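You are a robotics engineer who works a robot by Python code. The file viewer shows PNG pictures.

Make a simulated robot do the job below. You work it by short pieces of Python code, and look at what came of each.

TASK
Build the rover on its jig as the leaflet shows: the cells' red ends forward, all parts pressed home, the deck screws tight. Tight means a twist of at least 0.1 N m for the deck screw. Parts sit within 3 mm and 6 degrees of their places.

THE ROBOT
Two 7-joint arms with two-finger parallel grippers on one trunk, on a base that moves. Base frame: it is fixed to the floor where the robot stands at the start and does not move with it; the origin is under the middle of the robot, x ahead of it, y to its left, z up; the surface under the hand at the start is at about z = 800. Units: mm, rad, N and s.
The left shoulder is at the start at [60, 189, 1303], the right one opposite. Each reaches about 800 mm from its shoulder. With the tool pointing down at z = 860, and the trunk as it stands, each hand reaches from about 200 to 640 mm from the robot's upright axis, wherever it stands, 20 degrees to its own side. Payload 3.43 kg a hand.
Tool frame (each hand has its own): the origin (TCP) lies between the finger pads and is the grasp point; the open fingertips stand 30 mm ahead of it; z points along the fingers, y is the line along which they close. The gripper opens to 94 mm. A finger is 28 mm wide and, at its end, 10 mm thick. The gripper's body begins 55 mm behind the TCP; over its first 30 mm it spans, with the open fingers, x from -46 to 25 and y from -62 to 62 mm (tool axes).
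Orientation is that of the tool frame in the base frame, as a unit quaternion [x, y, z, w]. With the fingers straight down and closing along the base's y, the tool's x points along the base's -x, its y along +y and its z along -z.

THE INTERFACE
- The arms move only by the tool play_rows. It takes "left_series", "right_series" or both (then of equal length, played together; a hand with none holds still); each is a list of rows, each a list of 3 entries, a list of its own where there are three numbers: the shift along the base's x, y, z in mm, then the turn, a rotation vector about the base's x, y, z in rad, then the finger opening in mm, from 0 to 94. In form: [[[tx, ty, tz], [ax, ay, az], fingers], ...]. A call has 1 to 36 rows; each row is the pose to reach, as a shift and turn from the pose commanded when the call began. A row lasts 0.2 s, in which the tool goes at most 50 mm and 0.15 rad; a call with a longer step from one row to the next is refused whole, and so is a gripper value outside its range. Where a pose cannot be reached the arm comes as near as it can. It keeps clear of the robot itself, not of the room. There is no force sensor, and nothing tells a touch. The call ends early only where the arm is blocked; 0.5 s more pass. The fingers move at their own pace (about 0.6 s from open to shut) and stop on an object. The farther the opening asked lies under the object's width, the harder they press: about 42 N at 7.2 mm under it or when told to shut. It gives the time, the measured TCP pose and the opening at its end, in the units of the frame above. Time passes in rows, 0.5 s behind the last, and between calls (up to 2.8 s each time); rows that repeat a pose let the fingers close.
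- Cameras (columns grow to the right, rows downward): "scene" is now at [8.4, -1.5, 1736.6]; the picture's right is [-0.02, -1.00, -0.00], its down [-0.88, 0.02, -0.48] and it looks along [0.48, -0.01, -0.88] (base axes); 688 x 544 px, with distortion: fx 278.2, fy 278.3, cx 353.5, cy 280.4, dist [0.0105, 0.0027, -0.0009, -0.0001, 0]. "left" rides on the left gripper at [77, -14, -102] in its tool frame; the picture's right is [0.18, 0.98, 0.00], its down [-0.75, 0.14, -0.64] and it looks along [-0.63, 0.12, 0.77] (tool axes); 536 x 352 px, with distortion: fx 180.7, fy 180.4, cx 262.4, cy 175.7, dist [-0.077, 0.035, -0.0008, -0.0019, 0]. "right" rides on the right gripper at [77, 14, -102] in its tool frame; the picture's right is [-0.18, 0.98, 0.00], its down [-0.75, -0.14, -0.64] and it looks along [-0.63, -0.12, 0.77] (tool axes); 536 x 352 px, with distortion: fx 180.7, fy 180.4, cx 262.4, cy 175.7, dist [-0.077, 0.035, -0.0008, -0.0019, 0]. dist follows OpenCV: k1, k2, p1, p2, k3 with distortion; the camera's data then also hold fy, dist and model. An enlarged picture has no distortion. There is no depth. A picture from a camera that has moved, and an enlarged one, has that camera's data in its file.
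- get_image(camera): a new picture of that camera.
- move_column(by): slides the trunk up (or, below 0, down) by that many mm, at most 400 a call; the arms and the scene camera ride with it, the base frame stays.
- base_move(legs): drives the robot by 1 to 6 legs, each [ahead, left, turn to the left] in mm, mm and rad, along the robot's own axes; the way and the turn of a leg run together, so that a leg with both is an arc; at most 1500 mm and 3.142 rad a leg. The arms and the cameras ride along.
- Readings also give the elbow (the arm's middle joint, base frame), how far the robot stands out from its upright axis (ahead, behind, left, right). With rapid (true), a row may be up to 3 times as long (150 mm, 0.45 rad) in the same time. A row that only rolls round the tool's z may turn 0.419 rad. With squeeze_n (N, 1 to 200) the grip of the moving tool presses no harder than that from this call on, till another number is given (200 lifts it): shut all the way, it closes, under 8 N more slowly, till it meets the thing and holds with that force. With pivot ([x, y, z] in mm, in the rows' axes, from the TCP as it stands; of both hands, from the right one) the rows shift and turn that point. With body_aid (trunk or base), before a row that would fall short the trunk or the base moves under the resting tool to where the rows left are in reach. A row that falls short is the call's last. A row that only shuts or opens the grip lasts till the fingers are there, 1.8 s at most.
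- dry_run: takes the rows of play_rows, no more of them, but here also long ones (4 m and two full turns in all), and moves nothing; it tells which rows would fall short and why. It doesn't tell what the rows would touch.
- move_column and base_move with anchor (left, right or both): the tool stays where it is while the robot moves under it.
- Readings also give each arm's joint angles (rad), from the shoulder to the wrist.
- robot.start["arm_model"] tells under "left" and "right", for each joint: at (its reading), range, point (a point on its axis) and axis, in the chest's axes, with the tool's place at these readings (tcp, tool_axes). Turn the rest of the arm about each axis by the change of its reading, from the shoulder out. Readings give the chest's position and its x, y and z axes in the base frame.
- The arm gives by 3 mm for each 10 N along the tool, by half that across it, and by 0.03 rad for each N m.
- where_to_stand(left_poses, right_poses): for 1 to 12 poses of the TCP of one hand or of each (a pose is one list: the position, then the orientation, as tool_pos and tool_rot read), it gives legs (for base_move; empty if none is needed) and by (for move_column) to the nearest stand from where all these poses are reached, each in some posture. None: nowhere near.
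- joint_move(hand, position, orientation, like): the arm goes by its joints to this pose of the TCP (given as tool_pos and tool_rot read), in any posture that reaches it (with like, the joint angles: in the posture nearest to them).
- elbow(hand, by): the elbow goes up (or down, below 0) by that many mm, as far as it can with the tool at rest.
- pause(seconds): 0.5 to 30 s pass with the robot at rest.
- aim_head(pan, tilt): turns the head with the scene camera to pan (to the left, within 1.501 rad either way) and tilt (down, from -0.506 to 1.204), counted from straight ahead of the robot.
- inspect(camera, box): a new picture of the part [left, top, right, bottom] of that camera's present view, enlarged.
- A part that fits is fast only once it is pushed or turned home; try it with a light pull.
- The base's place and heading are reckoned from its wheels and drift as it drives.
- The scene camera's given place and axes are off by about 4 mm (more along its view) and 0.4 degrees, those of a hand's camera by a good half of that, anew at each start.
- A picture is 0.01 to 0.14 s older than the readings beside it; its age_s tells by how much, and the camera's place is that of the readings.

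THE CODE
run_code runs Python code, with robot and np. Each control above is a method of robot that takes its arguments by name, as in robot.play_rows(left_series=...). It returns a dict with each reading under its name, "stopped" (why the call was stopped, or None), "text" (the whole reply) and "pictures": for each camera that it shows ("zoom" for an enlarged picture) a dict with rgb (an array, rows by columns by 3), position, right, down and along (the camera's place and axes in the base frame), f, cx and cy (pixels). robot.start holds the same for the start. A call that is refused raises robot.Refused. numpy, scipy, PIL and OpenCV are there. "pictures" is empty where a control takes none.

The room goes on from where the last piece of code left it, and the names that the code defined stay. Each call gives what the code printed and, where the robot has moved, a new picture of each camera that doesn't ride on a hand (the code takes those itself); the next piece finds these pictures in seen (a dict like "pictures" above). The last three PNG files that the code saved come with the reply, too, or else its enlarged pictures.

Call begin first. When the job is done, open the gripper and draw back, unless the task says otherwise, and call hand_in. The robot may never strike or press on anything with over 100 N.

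Request:
begin()

```text
The code runs in /workdir/runs/start0.
clock: 0.0
left_tool_pos: [484.2, 148.6, 1149.2]
left_tool_rot: [0.001, 1.0, 0.0, -0.001]
left_finger_gap: 94.1
left_joint angles: [-0.096, 0.583, 0.127, 1.696, 0.0, 0.735, 0.096]
left_elbow: [275.6, 167.8, 1531.2]
right_tool_pos: [299.5, -181.3, 1118.3]
right_tool_rot: [0.0, 1.0, 0.001, 0.0]
right_finger_gap: 94.1
right_joint angles: [-0.037, 0.016, 0.602, 2.211, -0.002, 0.311, 0.038]
right_elbow: [182.0, -185.8, 1571.3]
trunk travel left (down, up): [-875.0, 115.0]
robot x, y, heading: [-1.0, 0.3, 0.003]
stands out: [530.0, 230.0, 260.0, 257.0]
chest position: [1.8, 0.3, 1302.4]
chest axes: [[1.0, 0.0, -0.0015], [0.0, 1.0, 0.0001], [0.0015, -0.0001, 1.0]]
head pan, tilt: [-0.021, 1.066]
at 0 s; pictures: scene
```

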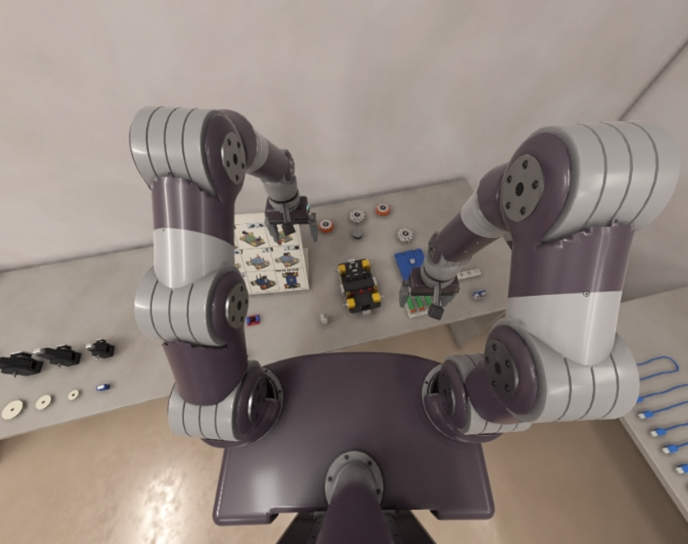

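```python
from PIL import Image
import json
print(robot.start.keys())
print(robot.start['arm_model'])
def save(p,name,scale=1):
    im=Image.fromarray(p['rgb'])
    if scale!=1: im=im.resize((int(im.width*scale),int(im.height*scale)),Image.LANCZOS)
    im.save(name)
r=robot.inspect(camera='scene',box=[225,185,505,345]); z=r['pictures']['zoom']; print({k:v for k,v in z.items() if k!='rgb'}, z['rgb'].shape)
save(z,'a.png')
r=robot.get_image(camera='left'); save(r['pictures']['left'],'l.png',2)
print({k:v for k,v in r['pictures']['left'].items() if k!='rgb'})
r=robot.get_image(camera='right'); save(r['pictures']['right'],'r.png',2)
print(r['text'])
```

```text
dict_keys(['stopped', 'text', 'clock', 'left_tool_pos', 'left_tool_rot', 'left_finger_gap', 'left_joint angles', 'left_elbow', 'right_tool_pos', 'right_tool_rot', 'right_finger_gap', 'right_joint angles', 'right_elbow', 'trunk travel left (down, up)', 'robot x, y, heading', 'stands out', 'chest position', 'chest axes', 'head pan, tilt', 'pictures', 'arm_model'])
{'left': {'at': [-0.09582, 0.58381, 0.12706, 1.69576, -0.00017, 0.73461, 0.09582], 'range': [[-2.25147, 2.25147], [-0.31416, 2.70526], [-0.45379, 1.65806], [0.03491, 2.56563], [-2.86234, 2.86234], [-2.00713, 0.95993], [-3.00197, 3.00197]], 'point': [[58.3, 188.9, -99.5], [58.1, 189.0, 0.5], [145.0, 180.6, 133.1], [274.2, 168.2, 230.9], [357.6, 160.2, 190.1], [480.6, 148.4, 53.8], [480.7, 148.4, -16.2]], 'axis': [[-0.0015, 0.0001, 1.0], [0.0956, 0.9954, 0.0], [0.0956, 0.9954, 0.0], [0.0956, 0.9954, 0.0], [-0.6686, 0.0642, 0.7408], [0.0957, 0.9954, 0.0001], [-0.0018, 0.0, 1.0]], 'slides': [False, False, False, False, False, False, False], 'tcp': [480.9, 148.4, -151.2], 'tool_axes': [[-1.0, 0.0001, -0.0018], [0.0001, 1.0, 0.0], [0.0018, 0.0, -1.0]]}, 'right': {'at':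 [-0.03735, 0.01641, 0.60301, 2.21081, -0.00087, 0.31084, 0.0384], 'range': [[-2.25147, 2.25147], [-0.31416, 2.70526], [-0.45379, 1.65806], [0.03491, 2.56563], [-2.86234, 2.86234], [-2.00713, 0.95993], [-3.00197, 3.00197]], 'point': [[58.3, -188.7, -99.5], [58.1, -188.7, 0.5], [60.5, -188.6, 159.2], [180.6, -184.1, 268.6], [240.2, -181.9, 196.9], [296.8, -179.8, 21.9], [296.9, -179.8, -48.1]], 'axis': [[0.0015, -0.0001, -1.0], [-0.0374, 0.9993, -0.0002], [-0.0374, 0.9993, -0.0002], [-0.0374, 0.9993, -0.0002], [0.3076, 0.0114, -0.9515], [-0.0383, 0.9993, -0.0004], [0.0021, -0.0004, -1.0]], 'slides': [False, False, False, False, False, False, False], 'tcp': [297.2, -179.8, -183.1], 'tool_axes': [[-1.0, 0.0001, -0.0021], [0.0001, 1.0, -0.0004], [0.0021, -0.0004, -1.0]]}}
{'position': array([ 8.4000e+00, -1.5000e+00,  1.7366e+03]), 'right': array([-2.030e-02, -9.998e-01, -1.000e-04]), 'down': array([-0.8763,  0.0179, -0.4814]), 'along': array([ 0.4813, -0.0097, -0.8765]), 'f': 685.7, 'cx': 315.7, 'cy': 308.2, 'age_s': 0.027} (541, 688, 3)
{'position': array([ 407.7,  134.8, 1253.4]), 'right': array([-1.844e-01,  9.828e-01,  8.000e-04]), 'down': array([0.7536, 0.1409, 0.6421]), 'along': array([ 0.6309,  0.119 , -0.7667]), 'f': 180.7, 'cx': 262.4, 'cy': 175.7, 'fy': 180.4, 'dist': array([-0.077 ,  0.035 , -0.0008, -0.0019,  0.    ]), 'model': 'radial', 'age_s': 0.034}
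taken
at 0 s; pictures: a.png, l.png, r.png
```

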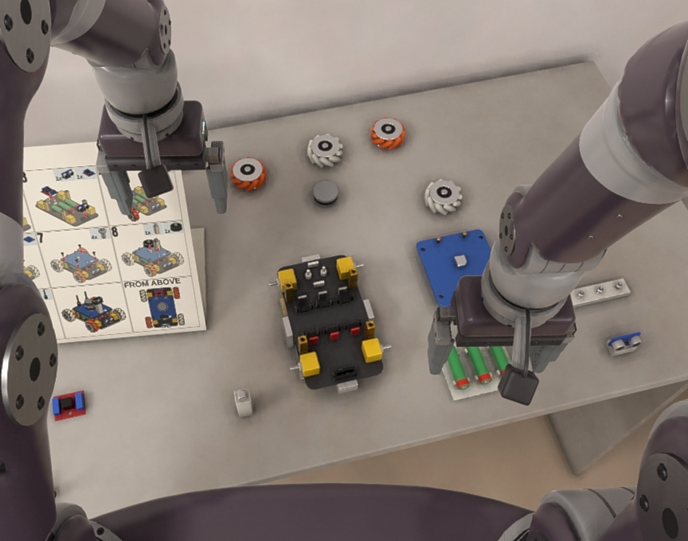

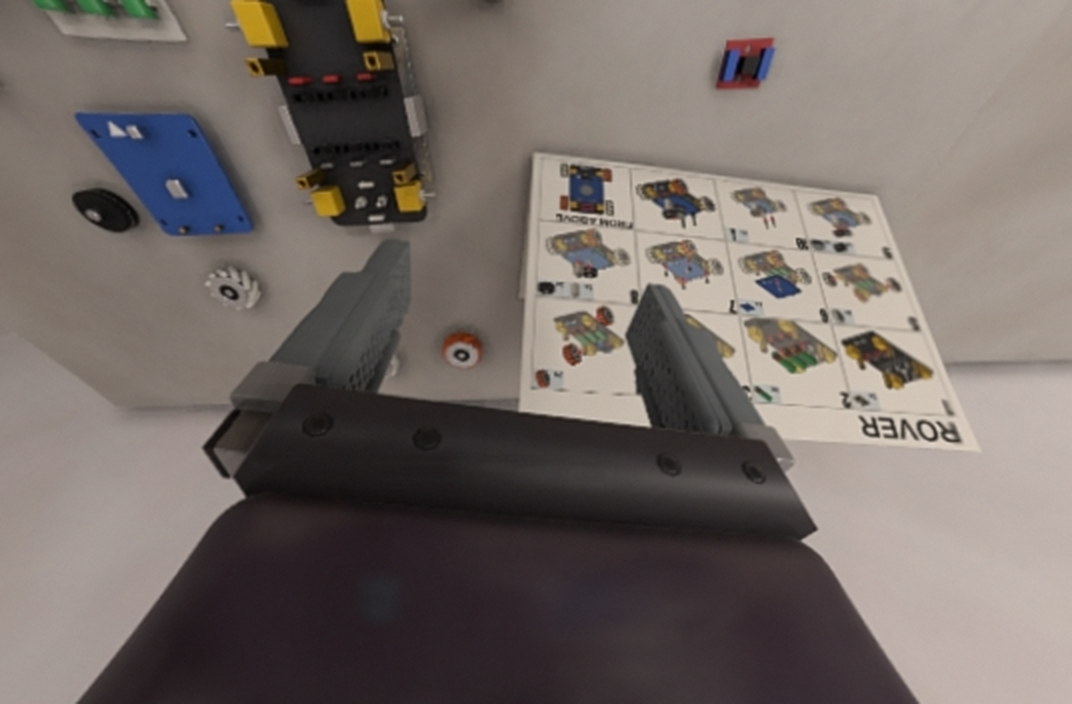

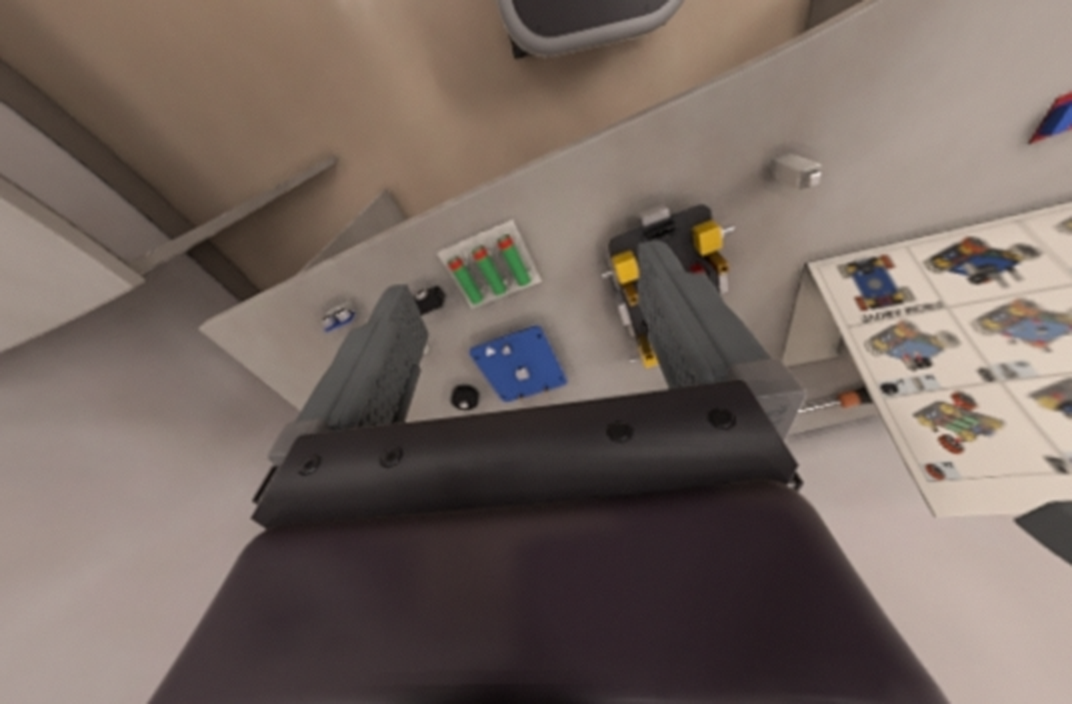

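```python
def zoom(cam,box,name=None,rot=False,scale=1):
    r=robot.inspect(camera=cam,box=[int(b) for b in box]); z=r['pictures']['zoom']
    if name:
        im=Image.fromarray(z['rgb'])
        if scale!=1: im=im.resize((int(im.width*scale),int(im.height*scale)),Image.LANCZOS)
        if rot: im=im.rotate(180)
        im.save(name)
    return z
z=zoom('left',[255,65,495,235],'a.png',True,2);print(z['rgb'].shape)
z=zoom('scene',[230,205,320,300],'b.png',False,1.5);print(z['rgb'].shape)
```

```text
(351, 536, 3)
(541, 688, 3)
at 0 s; pictures: a.png, b.png
```

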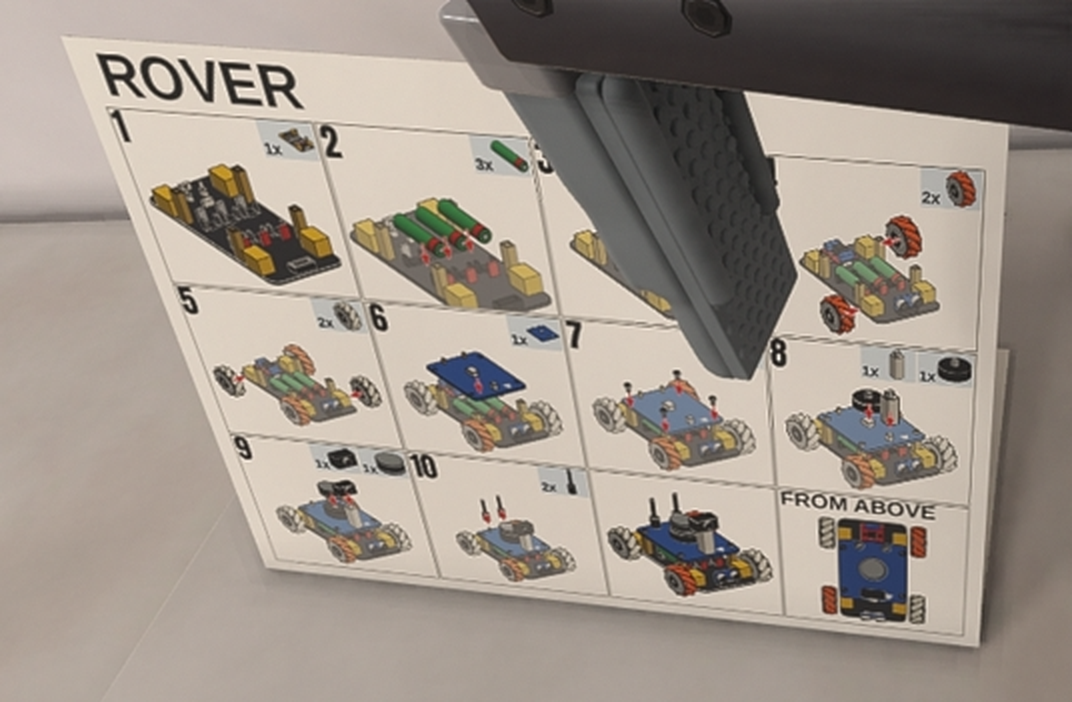

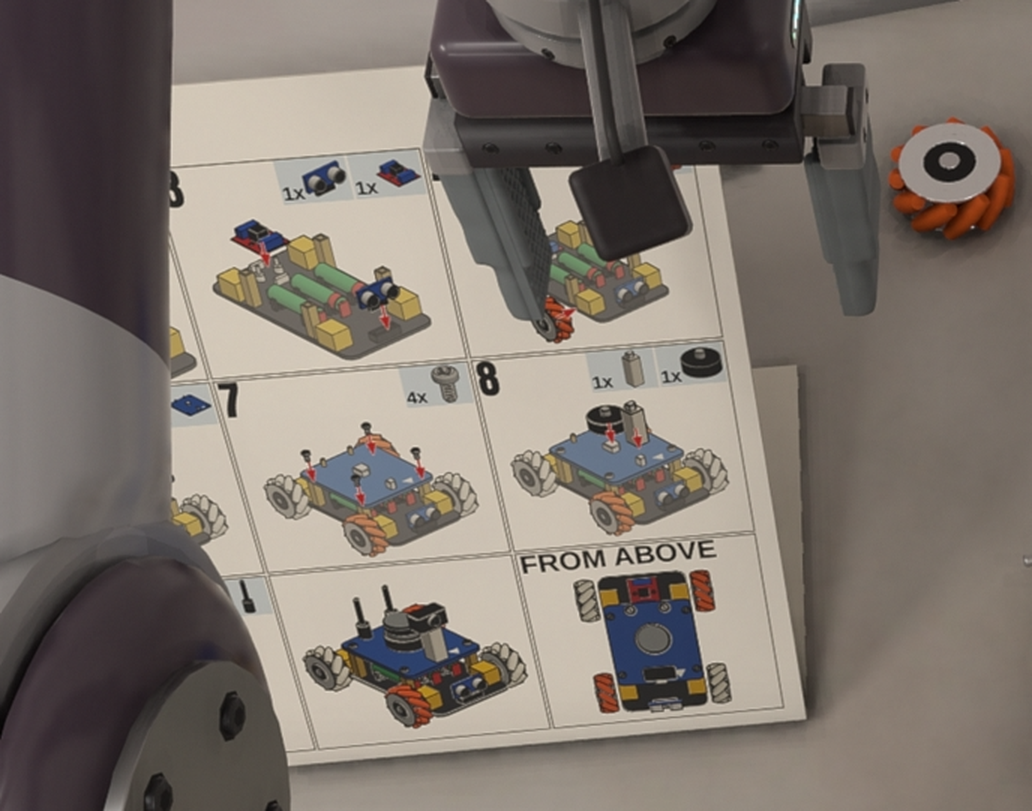

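```python
import time, cv2
from scipy.spatial.transform import Rotation as Rot, Slerp
np.set_printoptions(precision=3,suppress=True,linewidth=160)
S={}
def upd(r):
    for k in r:
        if k not in('pictures','text'): S[k]=r[k]
    return r
upd(robot.start)
CMD={}
def pos(h): return np.array(S[h+'_tool_pos'],float)
def rot(h): return Rot.from_quat(S[h+'_tool_rot'])
def gap(h): return S[h+'_finger_gap']
GR={'left':94,'right':94}
def stat(h=None):
    for k in ([h] if h else ['left','right']):
        print(k,pos(k),'z',rot(k).as_matrix()[:,2],'y',rot(k).as_matrix()[:,1],'gap',gap(k),'q',np.array(S[k+'_joint angles']))
r=robot.play_rows(left_series=[[[-20,0,0],[0,0,0],94],[[-40,0,0],[0,0,0],94]])
print(r['text']);upd(r);stat()
```

```text
clock: 1.5
left_tool_pos: [441.9, 150.3, 1151.0]
left_tool_rot: [0.001, 1.0, 0.0, -0.001]
left_finger_gap: 94.1
left_joint angles: [-0.101, 0.456, 0.182, 1.866, 0.0, 0.641, 0.101]
left_elbow: [251.7, 170.5, 1553.5]
right_tool_pos: [299.4, -181.3, 1118.6]
right_tool_rot: [0.0, 1.0, 0.001, -0.001]
right_finger_gap: 94.1
right_joint angles: [-0.037, 0.017, 0.602, 2.21, 0.0, 0.314, 0.037]
right_elbow: [182.0, -185.8, 1571.3]
left joints allow a turn about the tool's z of: [2.967, -2.793]
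trunk travel left (down, up): [-875.0, 115.0]
robot x, y, heading: [-1.0, 0.3, 0.003]
stands out: [487.0, 230.0, 261.0, 257.0]
chest position: [1.4, 0.3, 1302.4]
chest axes: [[1.0, 0.0, -0.0011], [0.0, 1.0, 0.0001], [0.0011, -0.0001, 1.0]]
head pan, tilt: [-0.021, 1.066]
left [ 441.9  150.3 1151. ] z [-0.002  0.    -1.   ] y [ 0.002  1.    -0.   ] gap 94.1 q [-0.101  0.456  0.182  1.866  0.     0.641  0.101]
right [ 299.4 -181.3 1118.6] z [-0.002  0.002 -1.   ] y [0.    1.    0.002] gap 94.1 q [-0.037  0.017  0.602  2.21   0.     0.314  0.037]
at 2 s; pictures: scene
```

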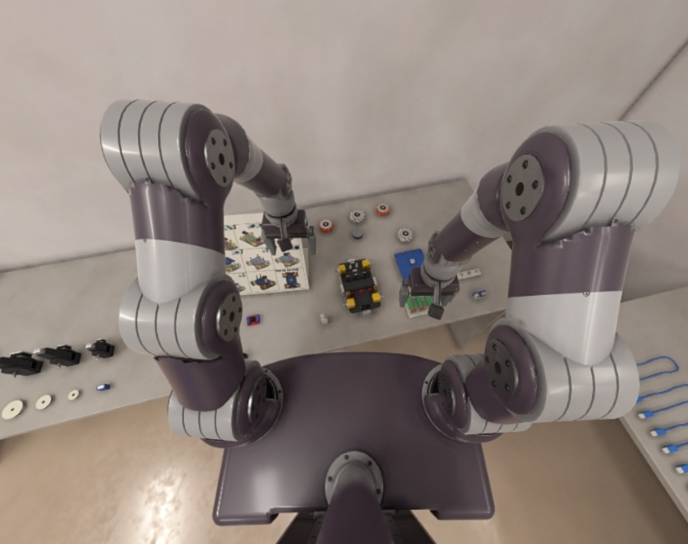

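```python
def ray(p,u,v):
    x=(u-p['cx'])/p['f']; y=(v-p['cy'])/p.get('fy',p['f'])
    if 'dist' in p:
        K=np.array([[p['f'],0,p['cx']],[0,p['fy'],p['cy']],[0,0,1.]])
        x,y=cv2.undistortPoints(np.array([[[u,v]]],float),K,np.array(p['dist'],float))[0,0]
    d=np.array(p['right'])*x+np.array(p['down'])*y+np.array(p['along'])
    return np.array(p['position'],float),d/np.linalg.norm(d)
def onz(p,u,v,z):
    o,d=ray(p,u,v); return o+d*(z-o[2])/d[2]
def proj(p,X):
    X=np.atleast_2d(np.array(X,float))-p['position']
    c=np.stack([X@p['right'],X@p['down'],X@p['along']],1)
    K=np.array([[p['f'],0,p['cx']],[0,p.get('fy',p['f']),p['cy']],[0,0,1.]])
    uv=cv2.projectPoints(c,np.zeros(3),np.zeros(3),K,np.array(p.get('dist',np.zeros(5)),float))[0][:,0]
    return uv[0] if len(uv)==1 else uv
def tri(*obs):
    A=np.zeros((3,3));b=np.zeros(3);rs=[]
    for p,u,v in obs:
        o,d=ray(p,u,v);M=np.eye(3)-np.outer(d,d);A+=M;b+=M@o;rs.append((o,M))
    X=np.linalg.solve(A,b)
    return X,np.array([np.linalg.norm(M@(X-o)) for o,M in rs])
def mkrows(h,p=None,R=None,g=None,v=40,w=0.13,hold=0,p0=None,R0=None):
    p0=pos(h) if p0 is None else p0; R0=rot(h) if R0 is None else R0
    d=np.zeros(3) if p is None else np.array(p,float)-p0
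    rv=np.zeros(3) if R is None else (R*R0.inv()).as_rotvec()
    n=int(max(1,np.ceil(np.linalg.norm(d)/v),np.ceil(np.linalg.norm(rv)/w)))
    g=GR[h] if g is None else g
    rows=[[(d*(i+1)/n).tolist(),(rv*(i+1)/n).tolist(),float(g)] for i in range(n)]
    return rows+[rows[-1]]*hold
def play(h,rows,**kw):
    r=robot.play_rows(**{h+'_series':rows},**kw);upd(r);GR[h]=rows[-1][2]
    if r['stopped']: print('STOPPED',r['stopped'])
    return r
def move(h,p=None,R=None,g=None,v=40,w=0.13,hold=0,**kw):
    rows=mkrows(h,p,R,g,v,w,hold)
    while len(rows)>36:
        r=play(h,rows[:30],**kw)
        if r['stopped']: return r
        rows=mkrows(h,p,R,g,v,w,hold)
    return play(h,rows,**kw)
def dry(h,p=None,R=None):
    rows=mkrows(h,p,R,None,60,0.2)
    r=robot.dry_run(**{h+'_series':rows[:36]});return r['text']
DOWN=Rot.from_quat([0,1,0,0])
def Rz(a): return Rot.from_rotvec([0,0,np.radians(a)])
def Ry(a): return Rot.from_rotvec([0,np.radians(a),0])
def Rx(a): return Rot.from_rotvec([np.radians(a),0,0])
sc=seen['scene']
for n,uv in dict(chassis=(360,286),wheel=(325,227),deck=(411,262),tblcorner=(465,178),cells=(420,306),screws=(470,273),sonar=(479,294),mast=(324,320),drv=(253,321),leafBR=(309,289)).items():
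    print(n,onz(sc,*uv,800))
print(dry('left',[150,520,1150],Rz(70)*DOWN))
print(dry('right',[150,-520,1150],Rz(-70)*DOWN))
```

```text
chassis [497.82  -36.074 800.   ]
wheel [786.35  105.101 800.   ]
deck [ 601.49  -242.638  800.   ]
tblcorner [1070.916 -557.44   800.   ]
cells [ 410.858 -252.749  800.   ]
screws [ 546.011 -465.794  800.   ]
sonar [ 454.93  -479.188  800.   ]
mast [363.784  96.486 800.   ]
drv [365.24  348.372 800.   ]
leafBR [488.942 156.931 800.   ]
every row is in reach
every row is in reach
at 2 s; pictures: scene
```

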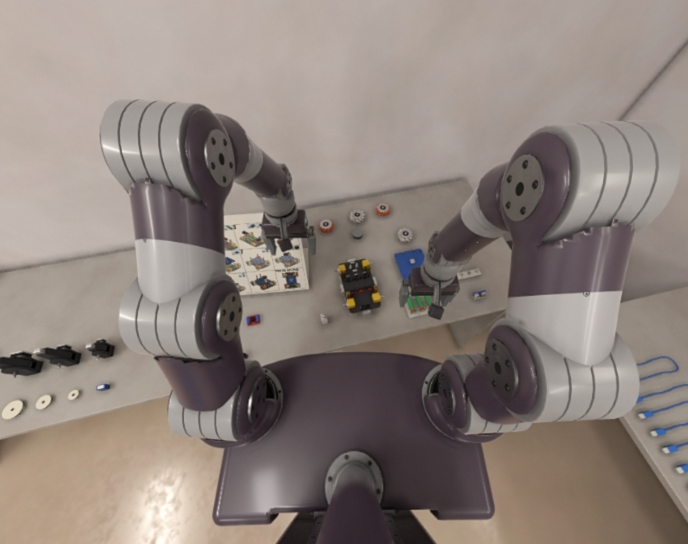

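```python
move('left',[150,520,1150],Rz(70)*DOWN)
move('right',[150,-520,1150],Rz(-70)*DOWN)
stat()
z=zoom('scene',[200,170,520,350],'a.png',False,2)
```

```text
left [ 151.   518.9 1151.8] z [-0.003  0.    -1.   ] y [-0.94   0.341  0.003] gap 94.1 q [ 1.3    0.335  0.251  1.988 -0.002  0.569 -0.075]
right [ 151.6 -522.6 1148.1] z [-0.002  0.001 -1.   ] y [ 0.939  0.343 -0.001] gap 94.1 q [ 1.302  0.241  0.443  1.861 -0.002  0.597 -0.079]
at 7 s; pictures: scene, a.png
```

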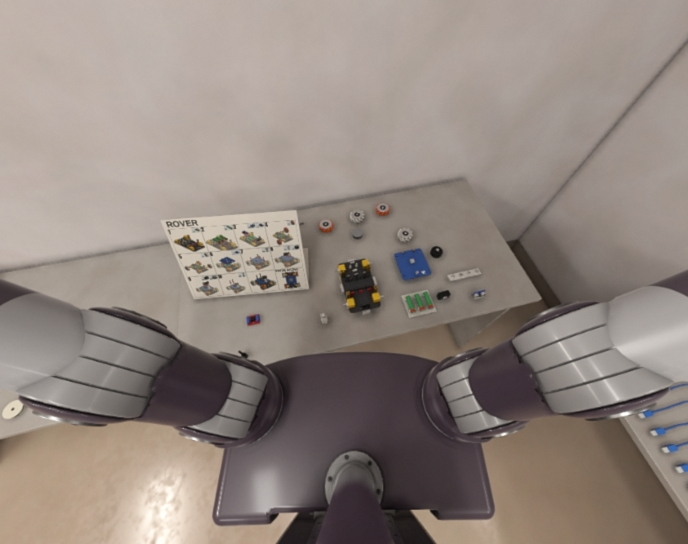

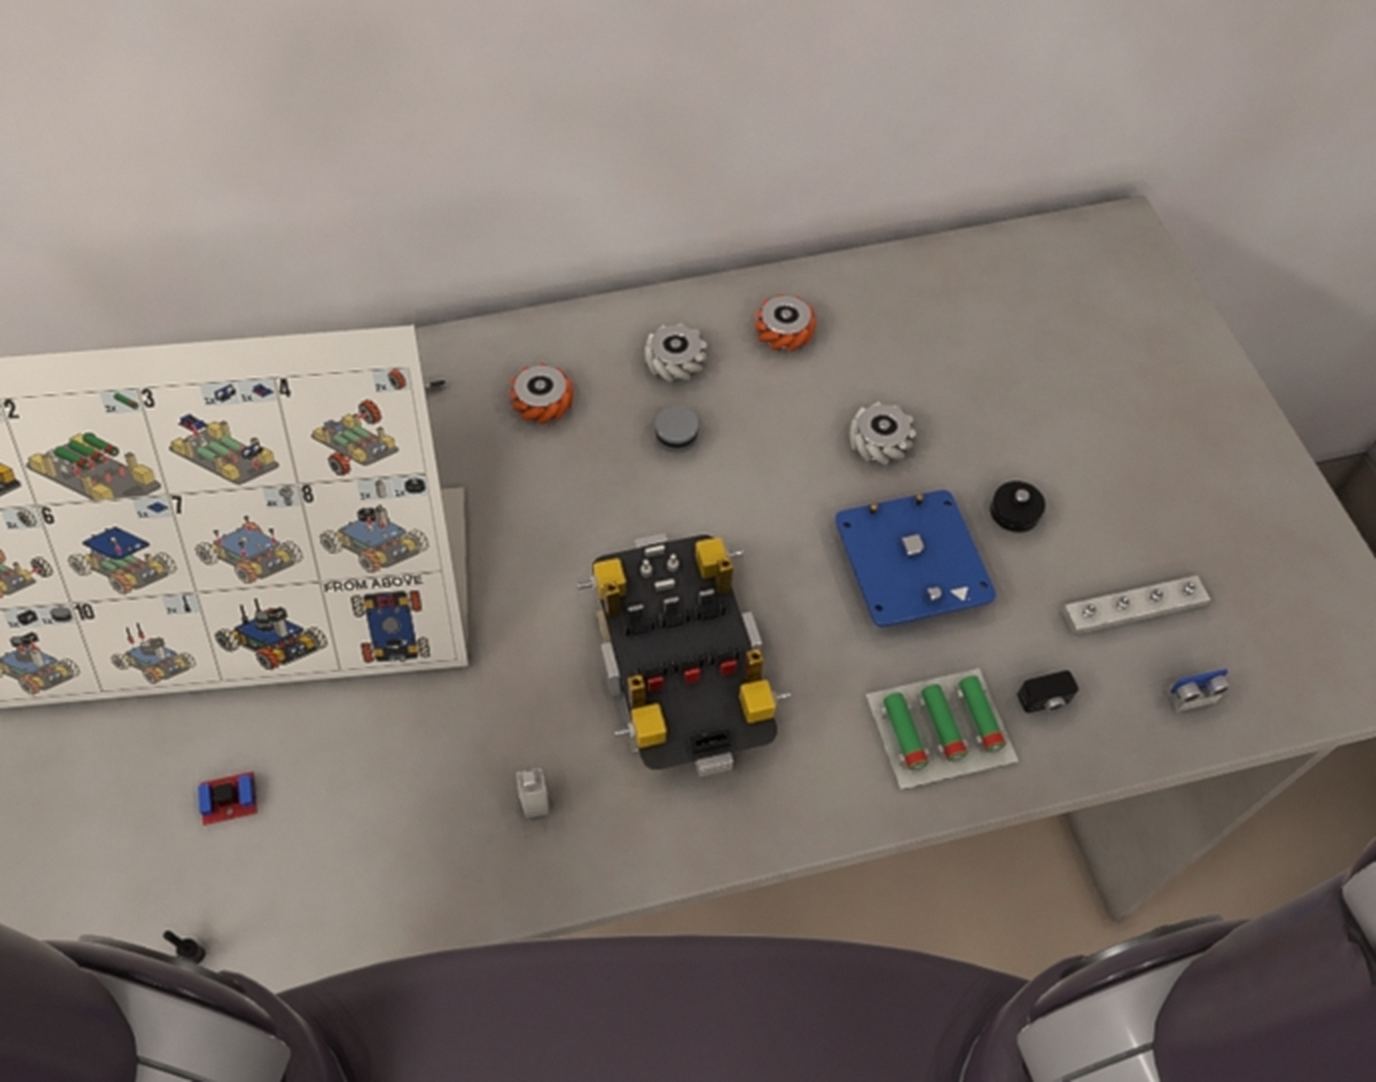

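```python
z=zoom('scene',[162,215,242,278],'a.png',False,2)
z=zoom('scene',[232,207,312,270],'b.png',False,2)
z=zoom('scene',[180,250,260,305],'c.png',False,2)
```

```text
at 7 s; pictures: a.png, b.png, c.png
```

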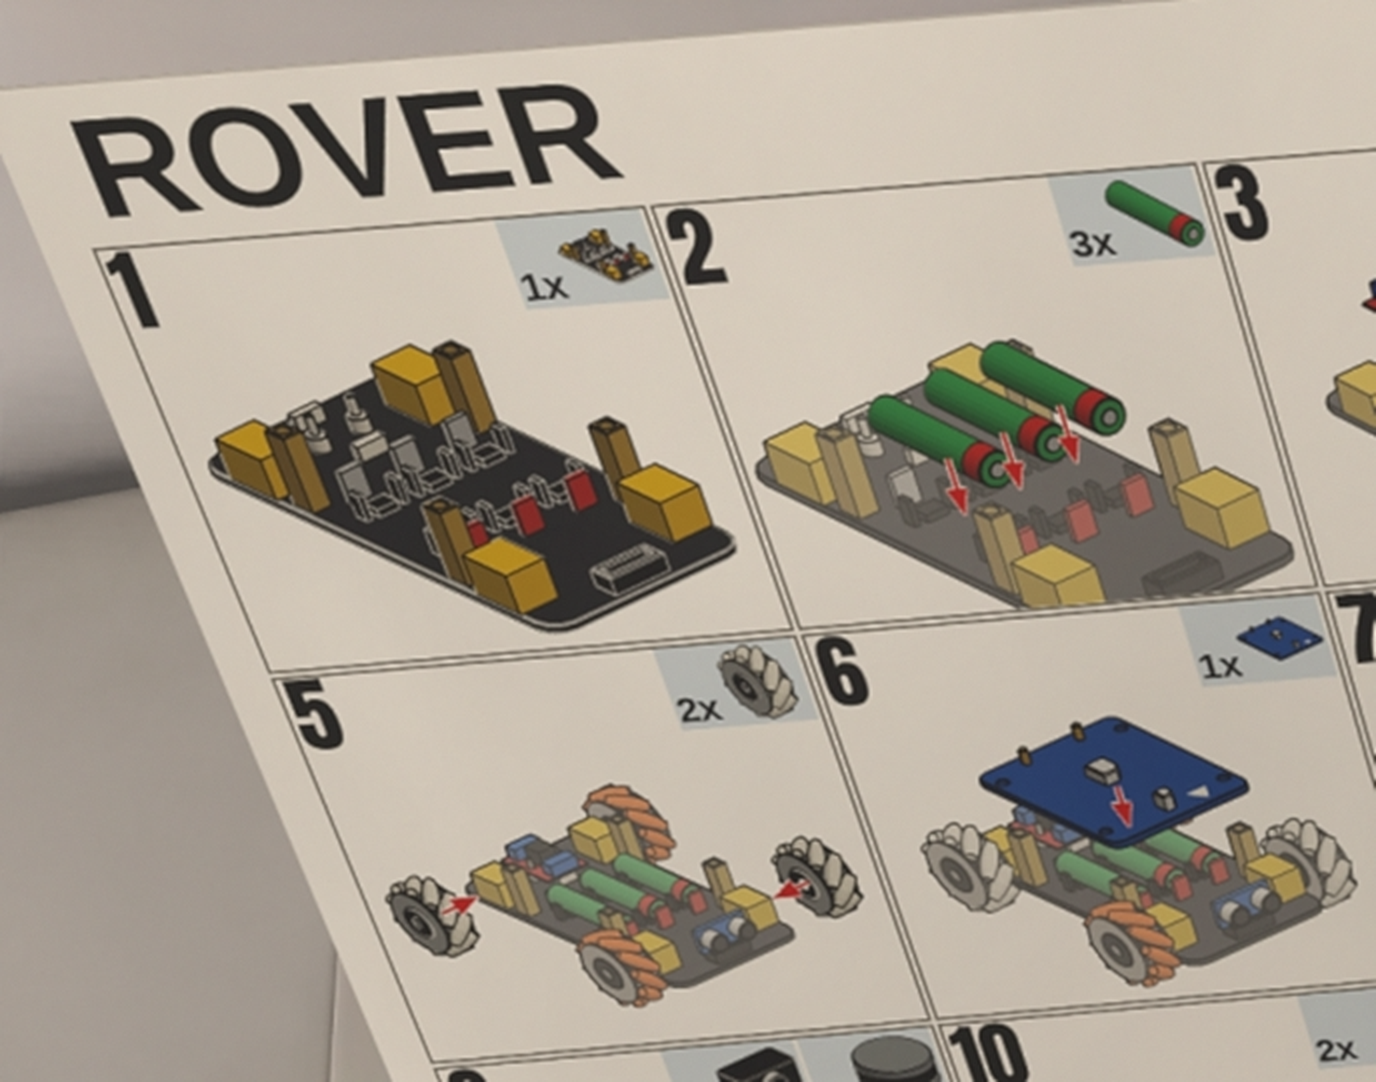

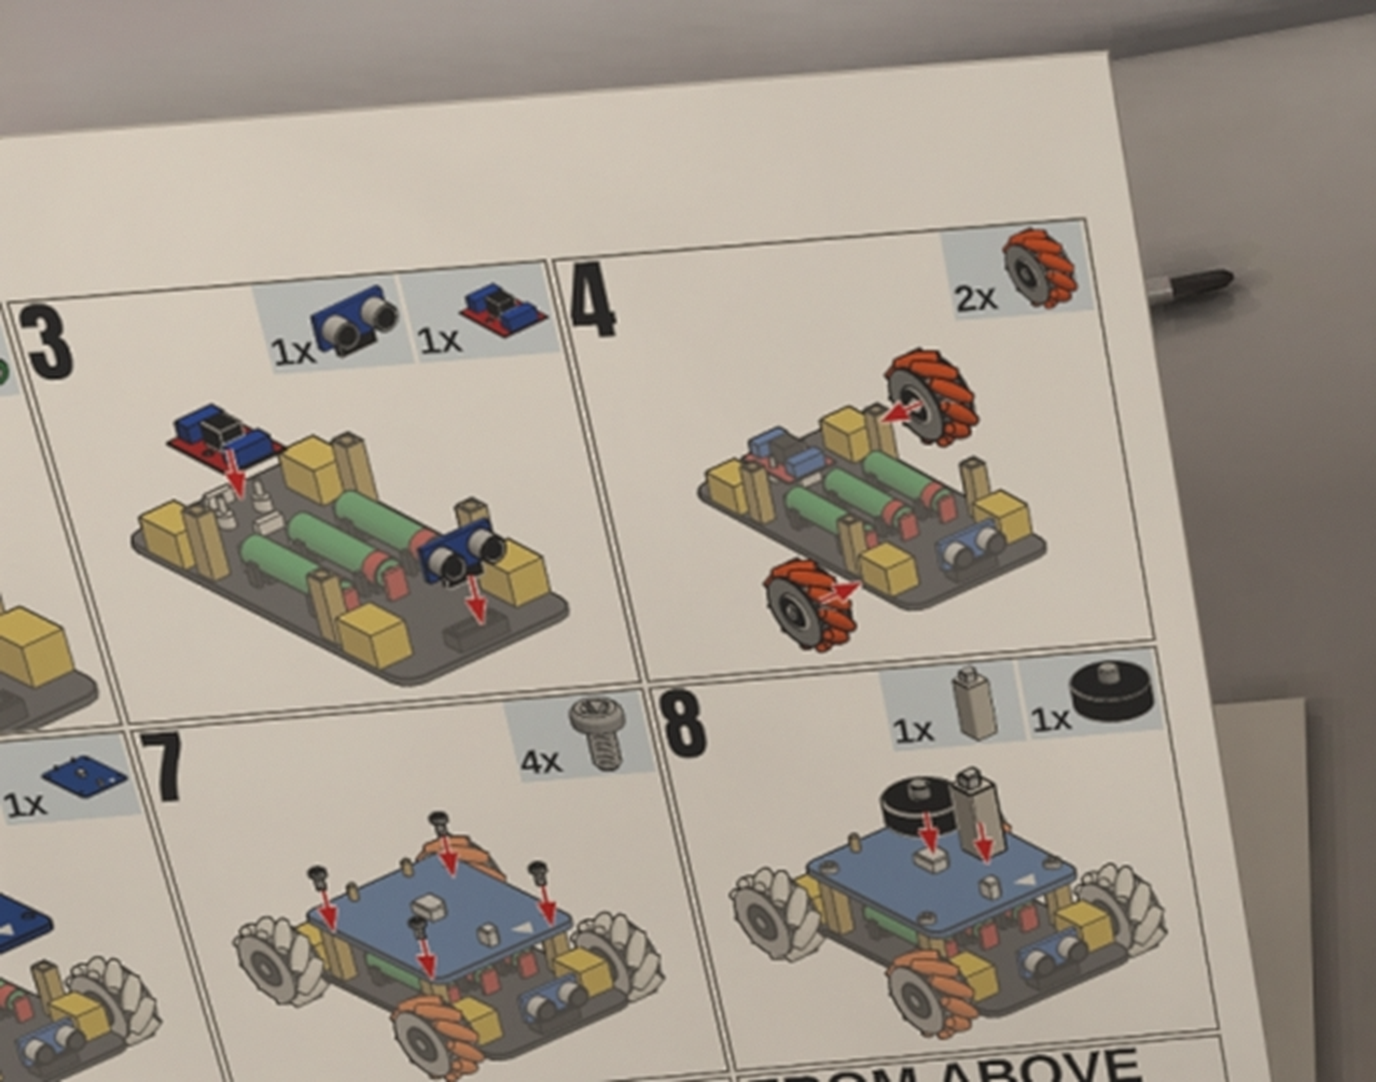

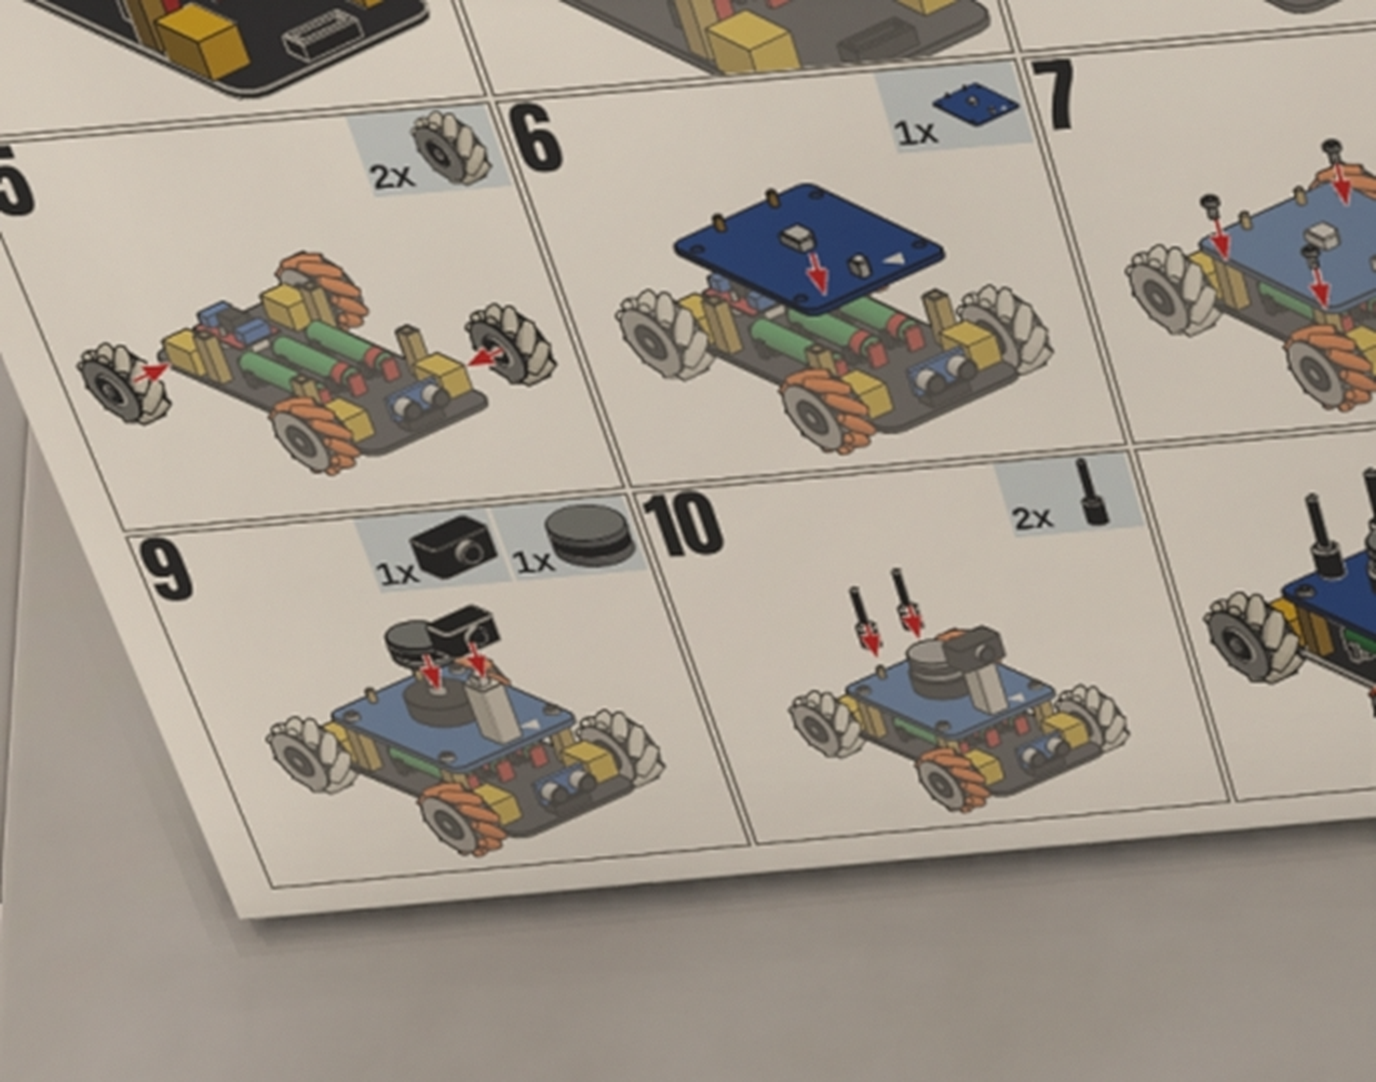

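```python
z=zoom('scene',[245,255,315,300],'a.png',False,2)
z=zoom('scene',[315,245,405,325],'b.png',False,2)
z=zoom('scene',[390,235,495,325],'c.png',False,2)
```

```text
at 7 s; pictures: a.png, b.png, c.png
```

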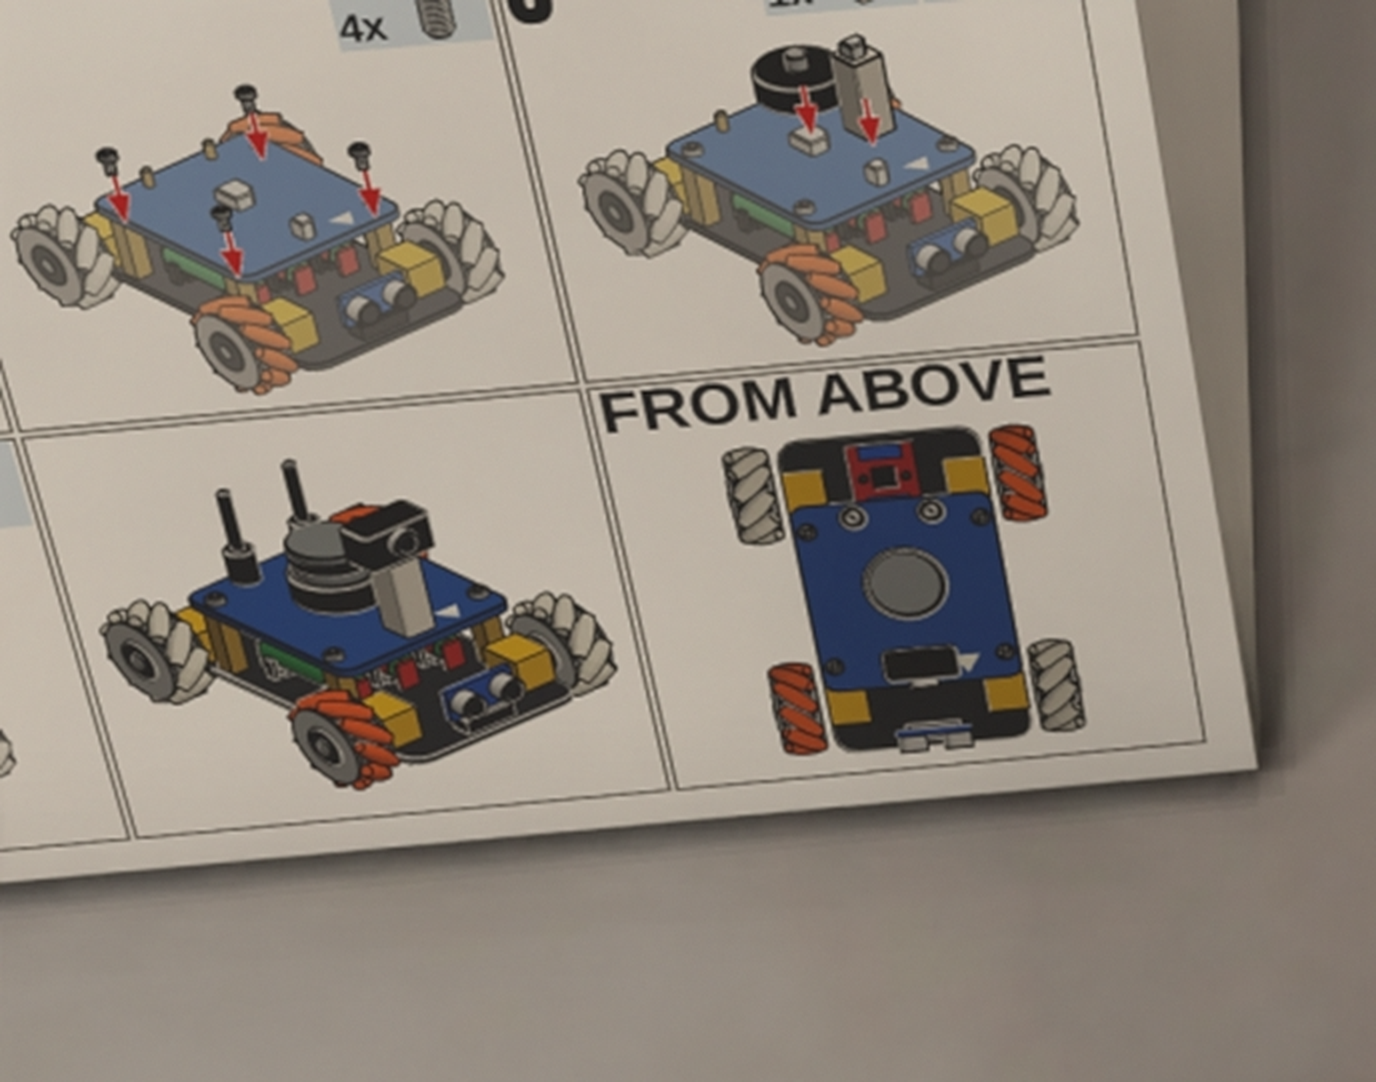

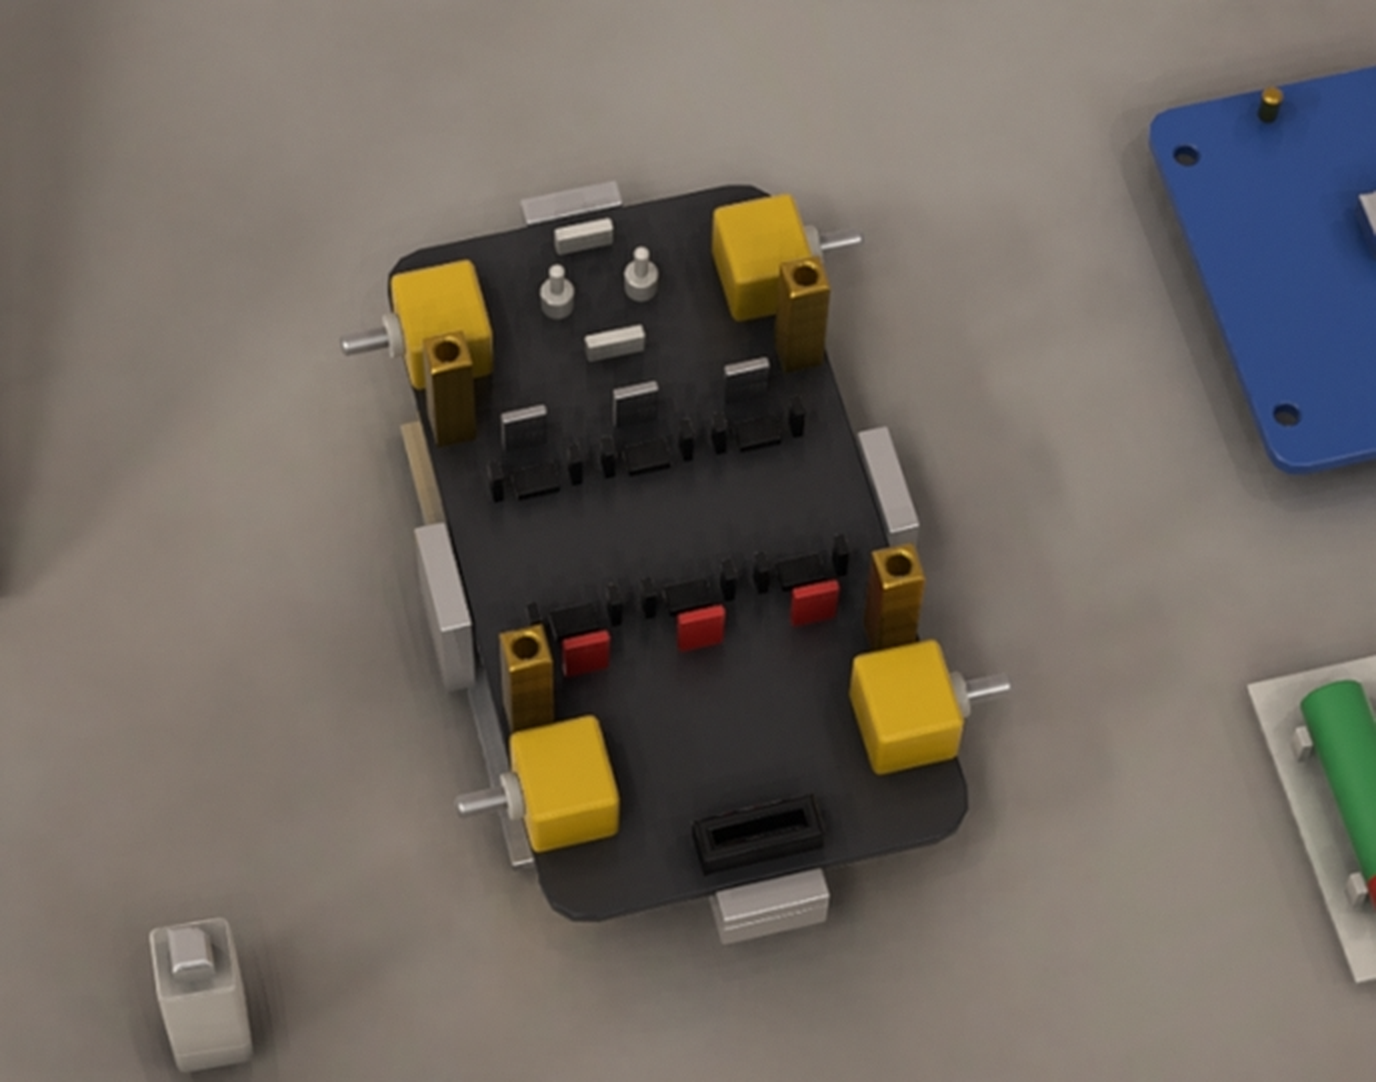

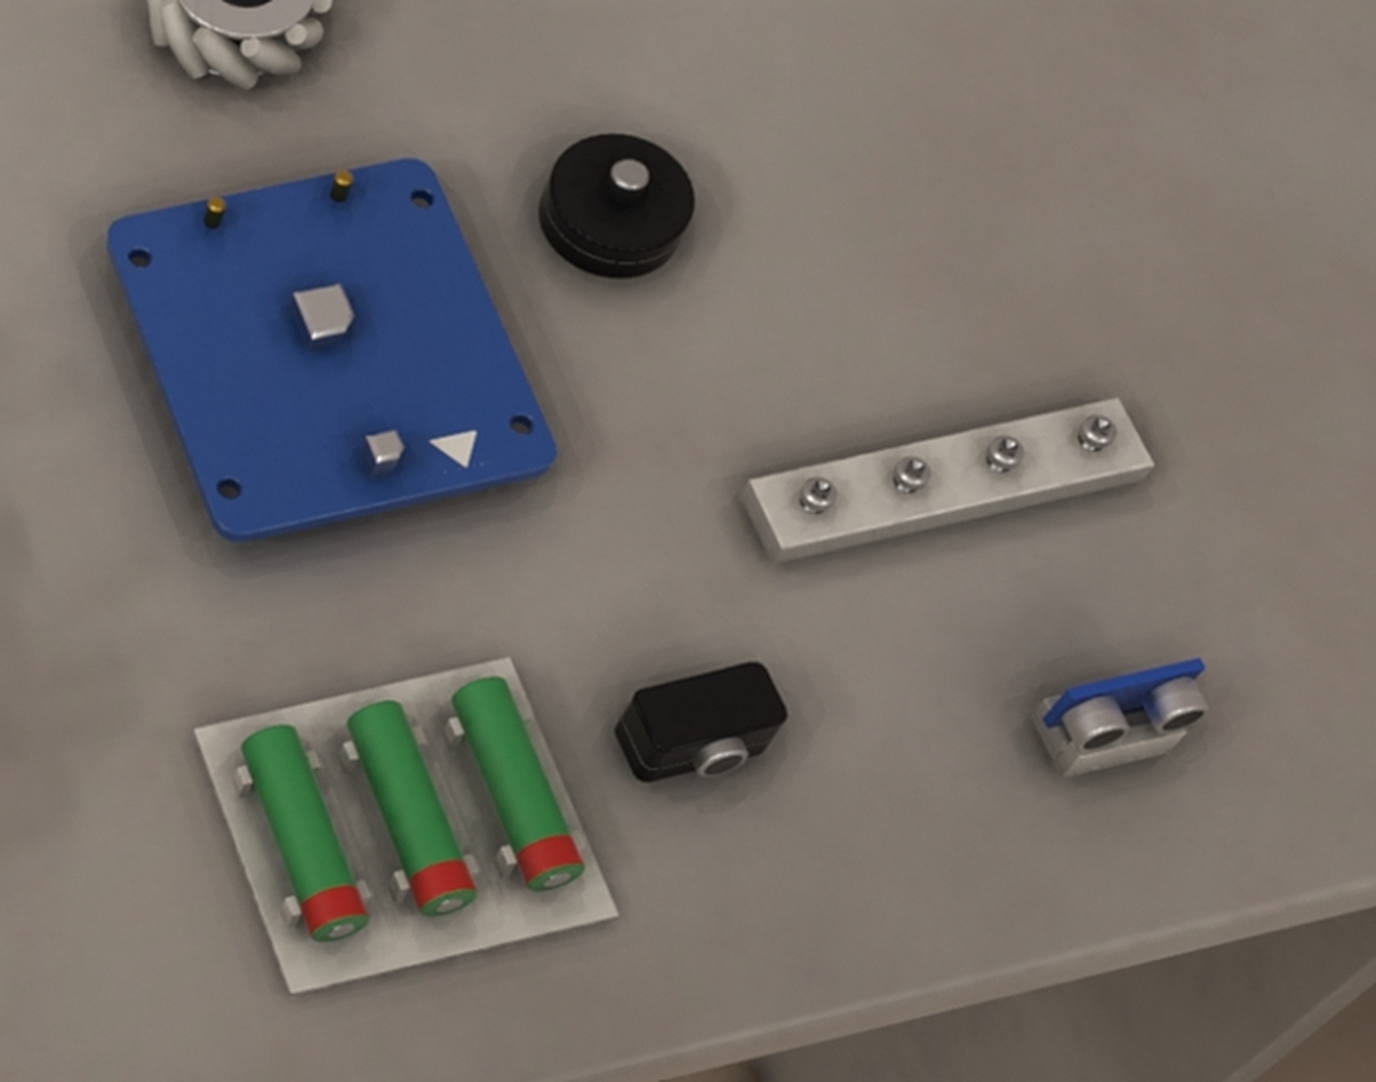

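```python
def img(cam,name=None,scale=2,rot=None):
    r=robot.get_image(camera=cam);p=r['pictures'][cam]
    if name:
        im=Image.fromarray(p['rgb']);im=im.resize((int(im.width*scale),int(im.height*scale)),Image.LANCZOS)
        if rot: im=im.rotate(180)
        im.save(name)
    return p
sc=seen['scene']
print('ant',onz(sc,244,356,800),'sd tip',onz(sc,303,223,805))
# leaflet
print(onz(sc,193,300,800),onz(sc,310,289,800))
print(dry('left',[330,450,1200],Ry(15)*DOWN))
move('left',[330,450,1200],Ry(15)*DOWN)
p=img('left','a.png',2,True)
print(dry('left',[680,330,1250],Ry(-5)*DOWN))
```

```text
ant [241.263 358.973 800.   ] sd tip [805.892 199.545 805.   ]
[451.339 581.184 800.   ] [488.207 152.799 800.   ]
left hand would fall short: row 7 (row 7: joint 6 at its end (1 is at the shoulder); short by 21.0 mm and 0.14 rad; the last pose is in reach with the trunk moved by 50.0 mm; with body_aid the robot looks for a place from which the rows are in reach)
left hand would fall short: row 1, 2, 3, 4, 5, 6, 7 (row 1: joint 6 at its end (1 is at the shoulder); short by 29.0 mm and 0.017 rad; no clear posture reaches the last pose from here; it does with the base 200.0 mm ahead and 0.0 to the left; it does with the tool turned by [0.367, -0.367, 0.035] rad about the base axes; with body_aid the robot looks for a place from which the rows are in reach)
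at 10 s; pictures: scene, a.png
```

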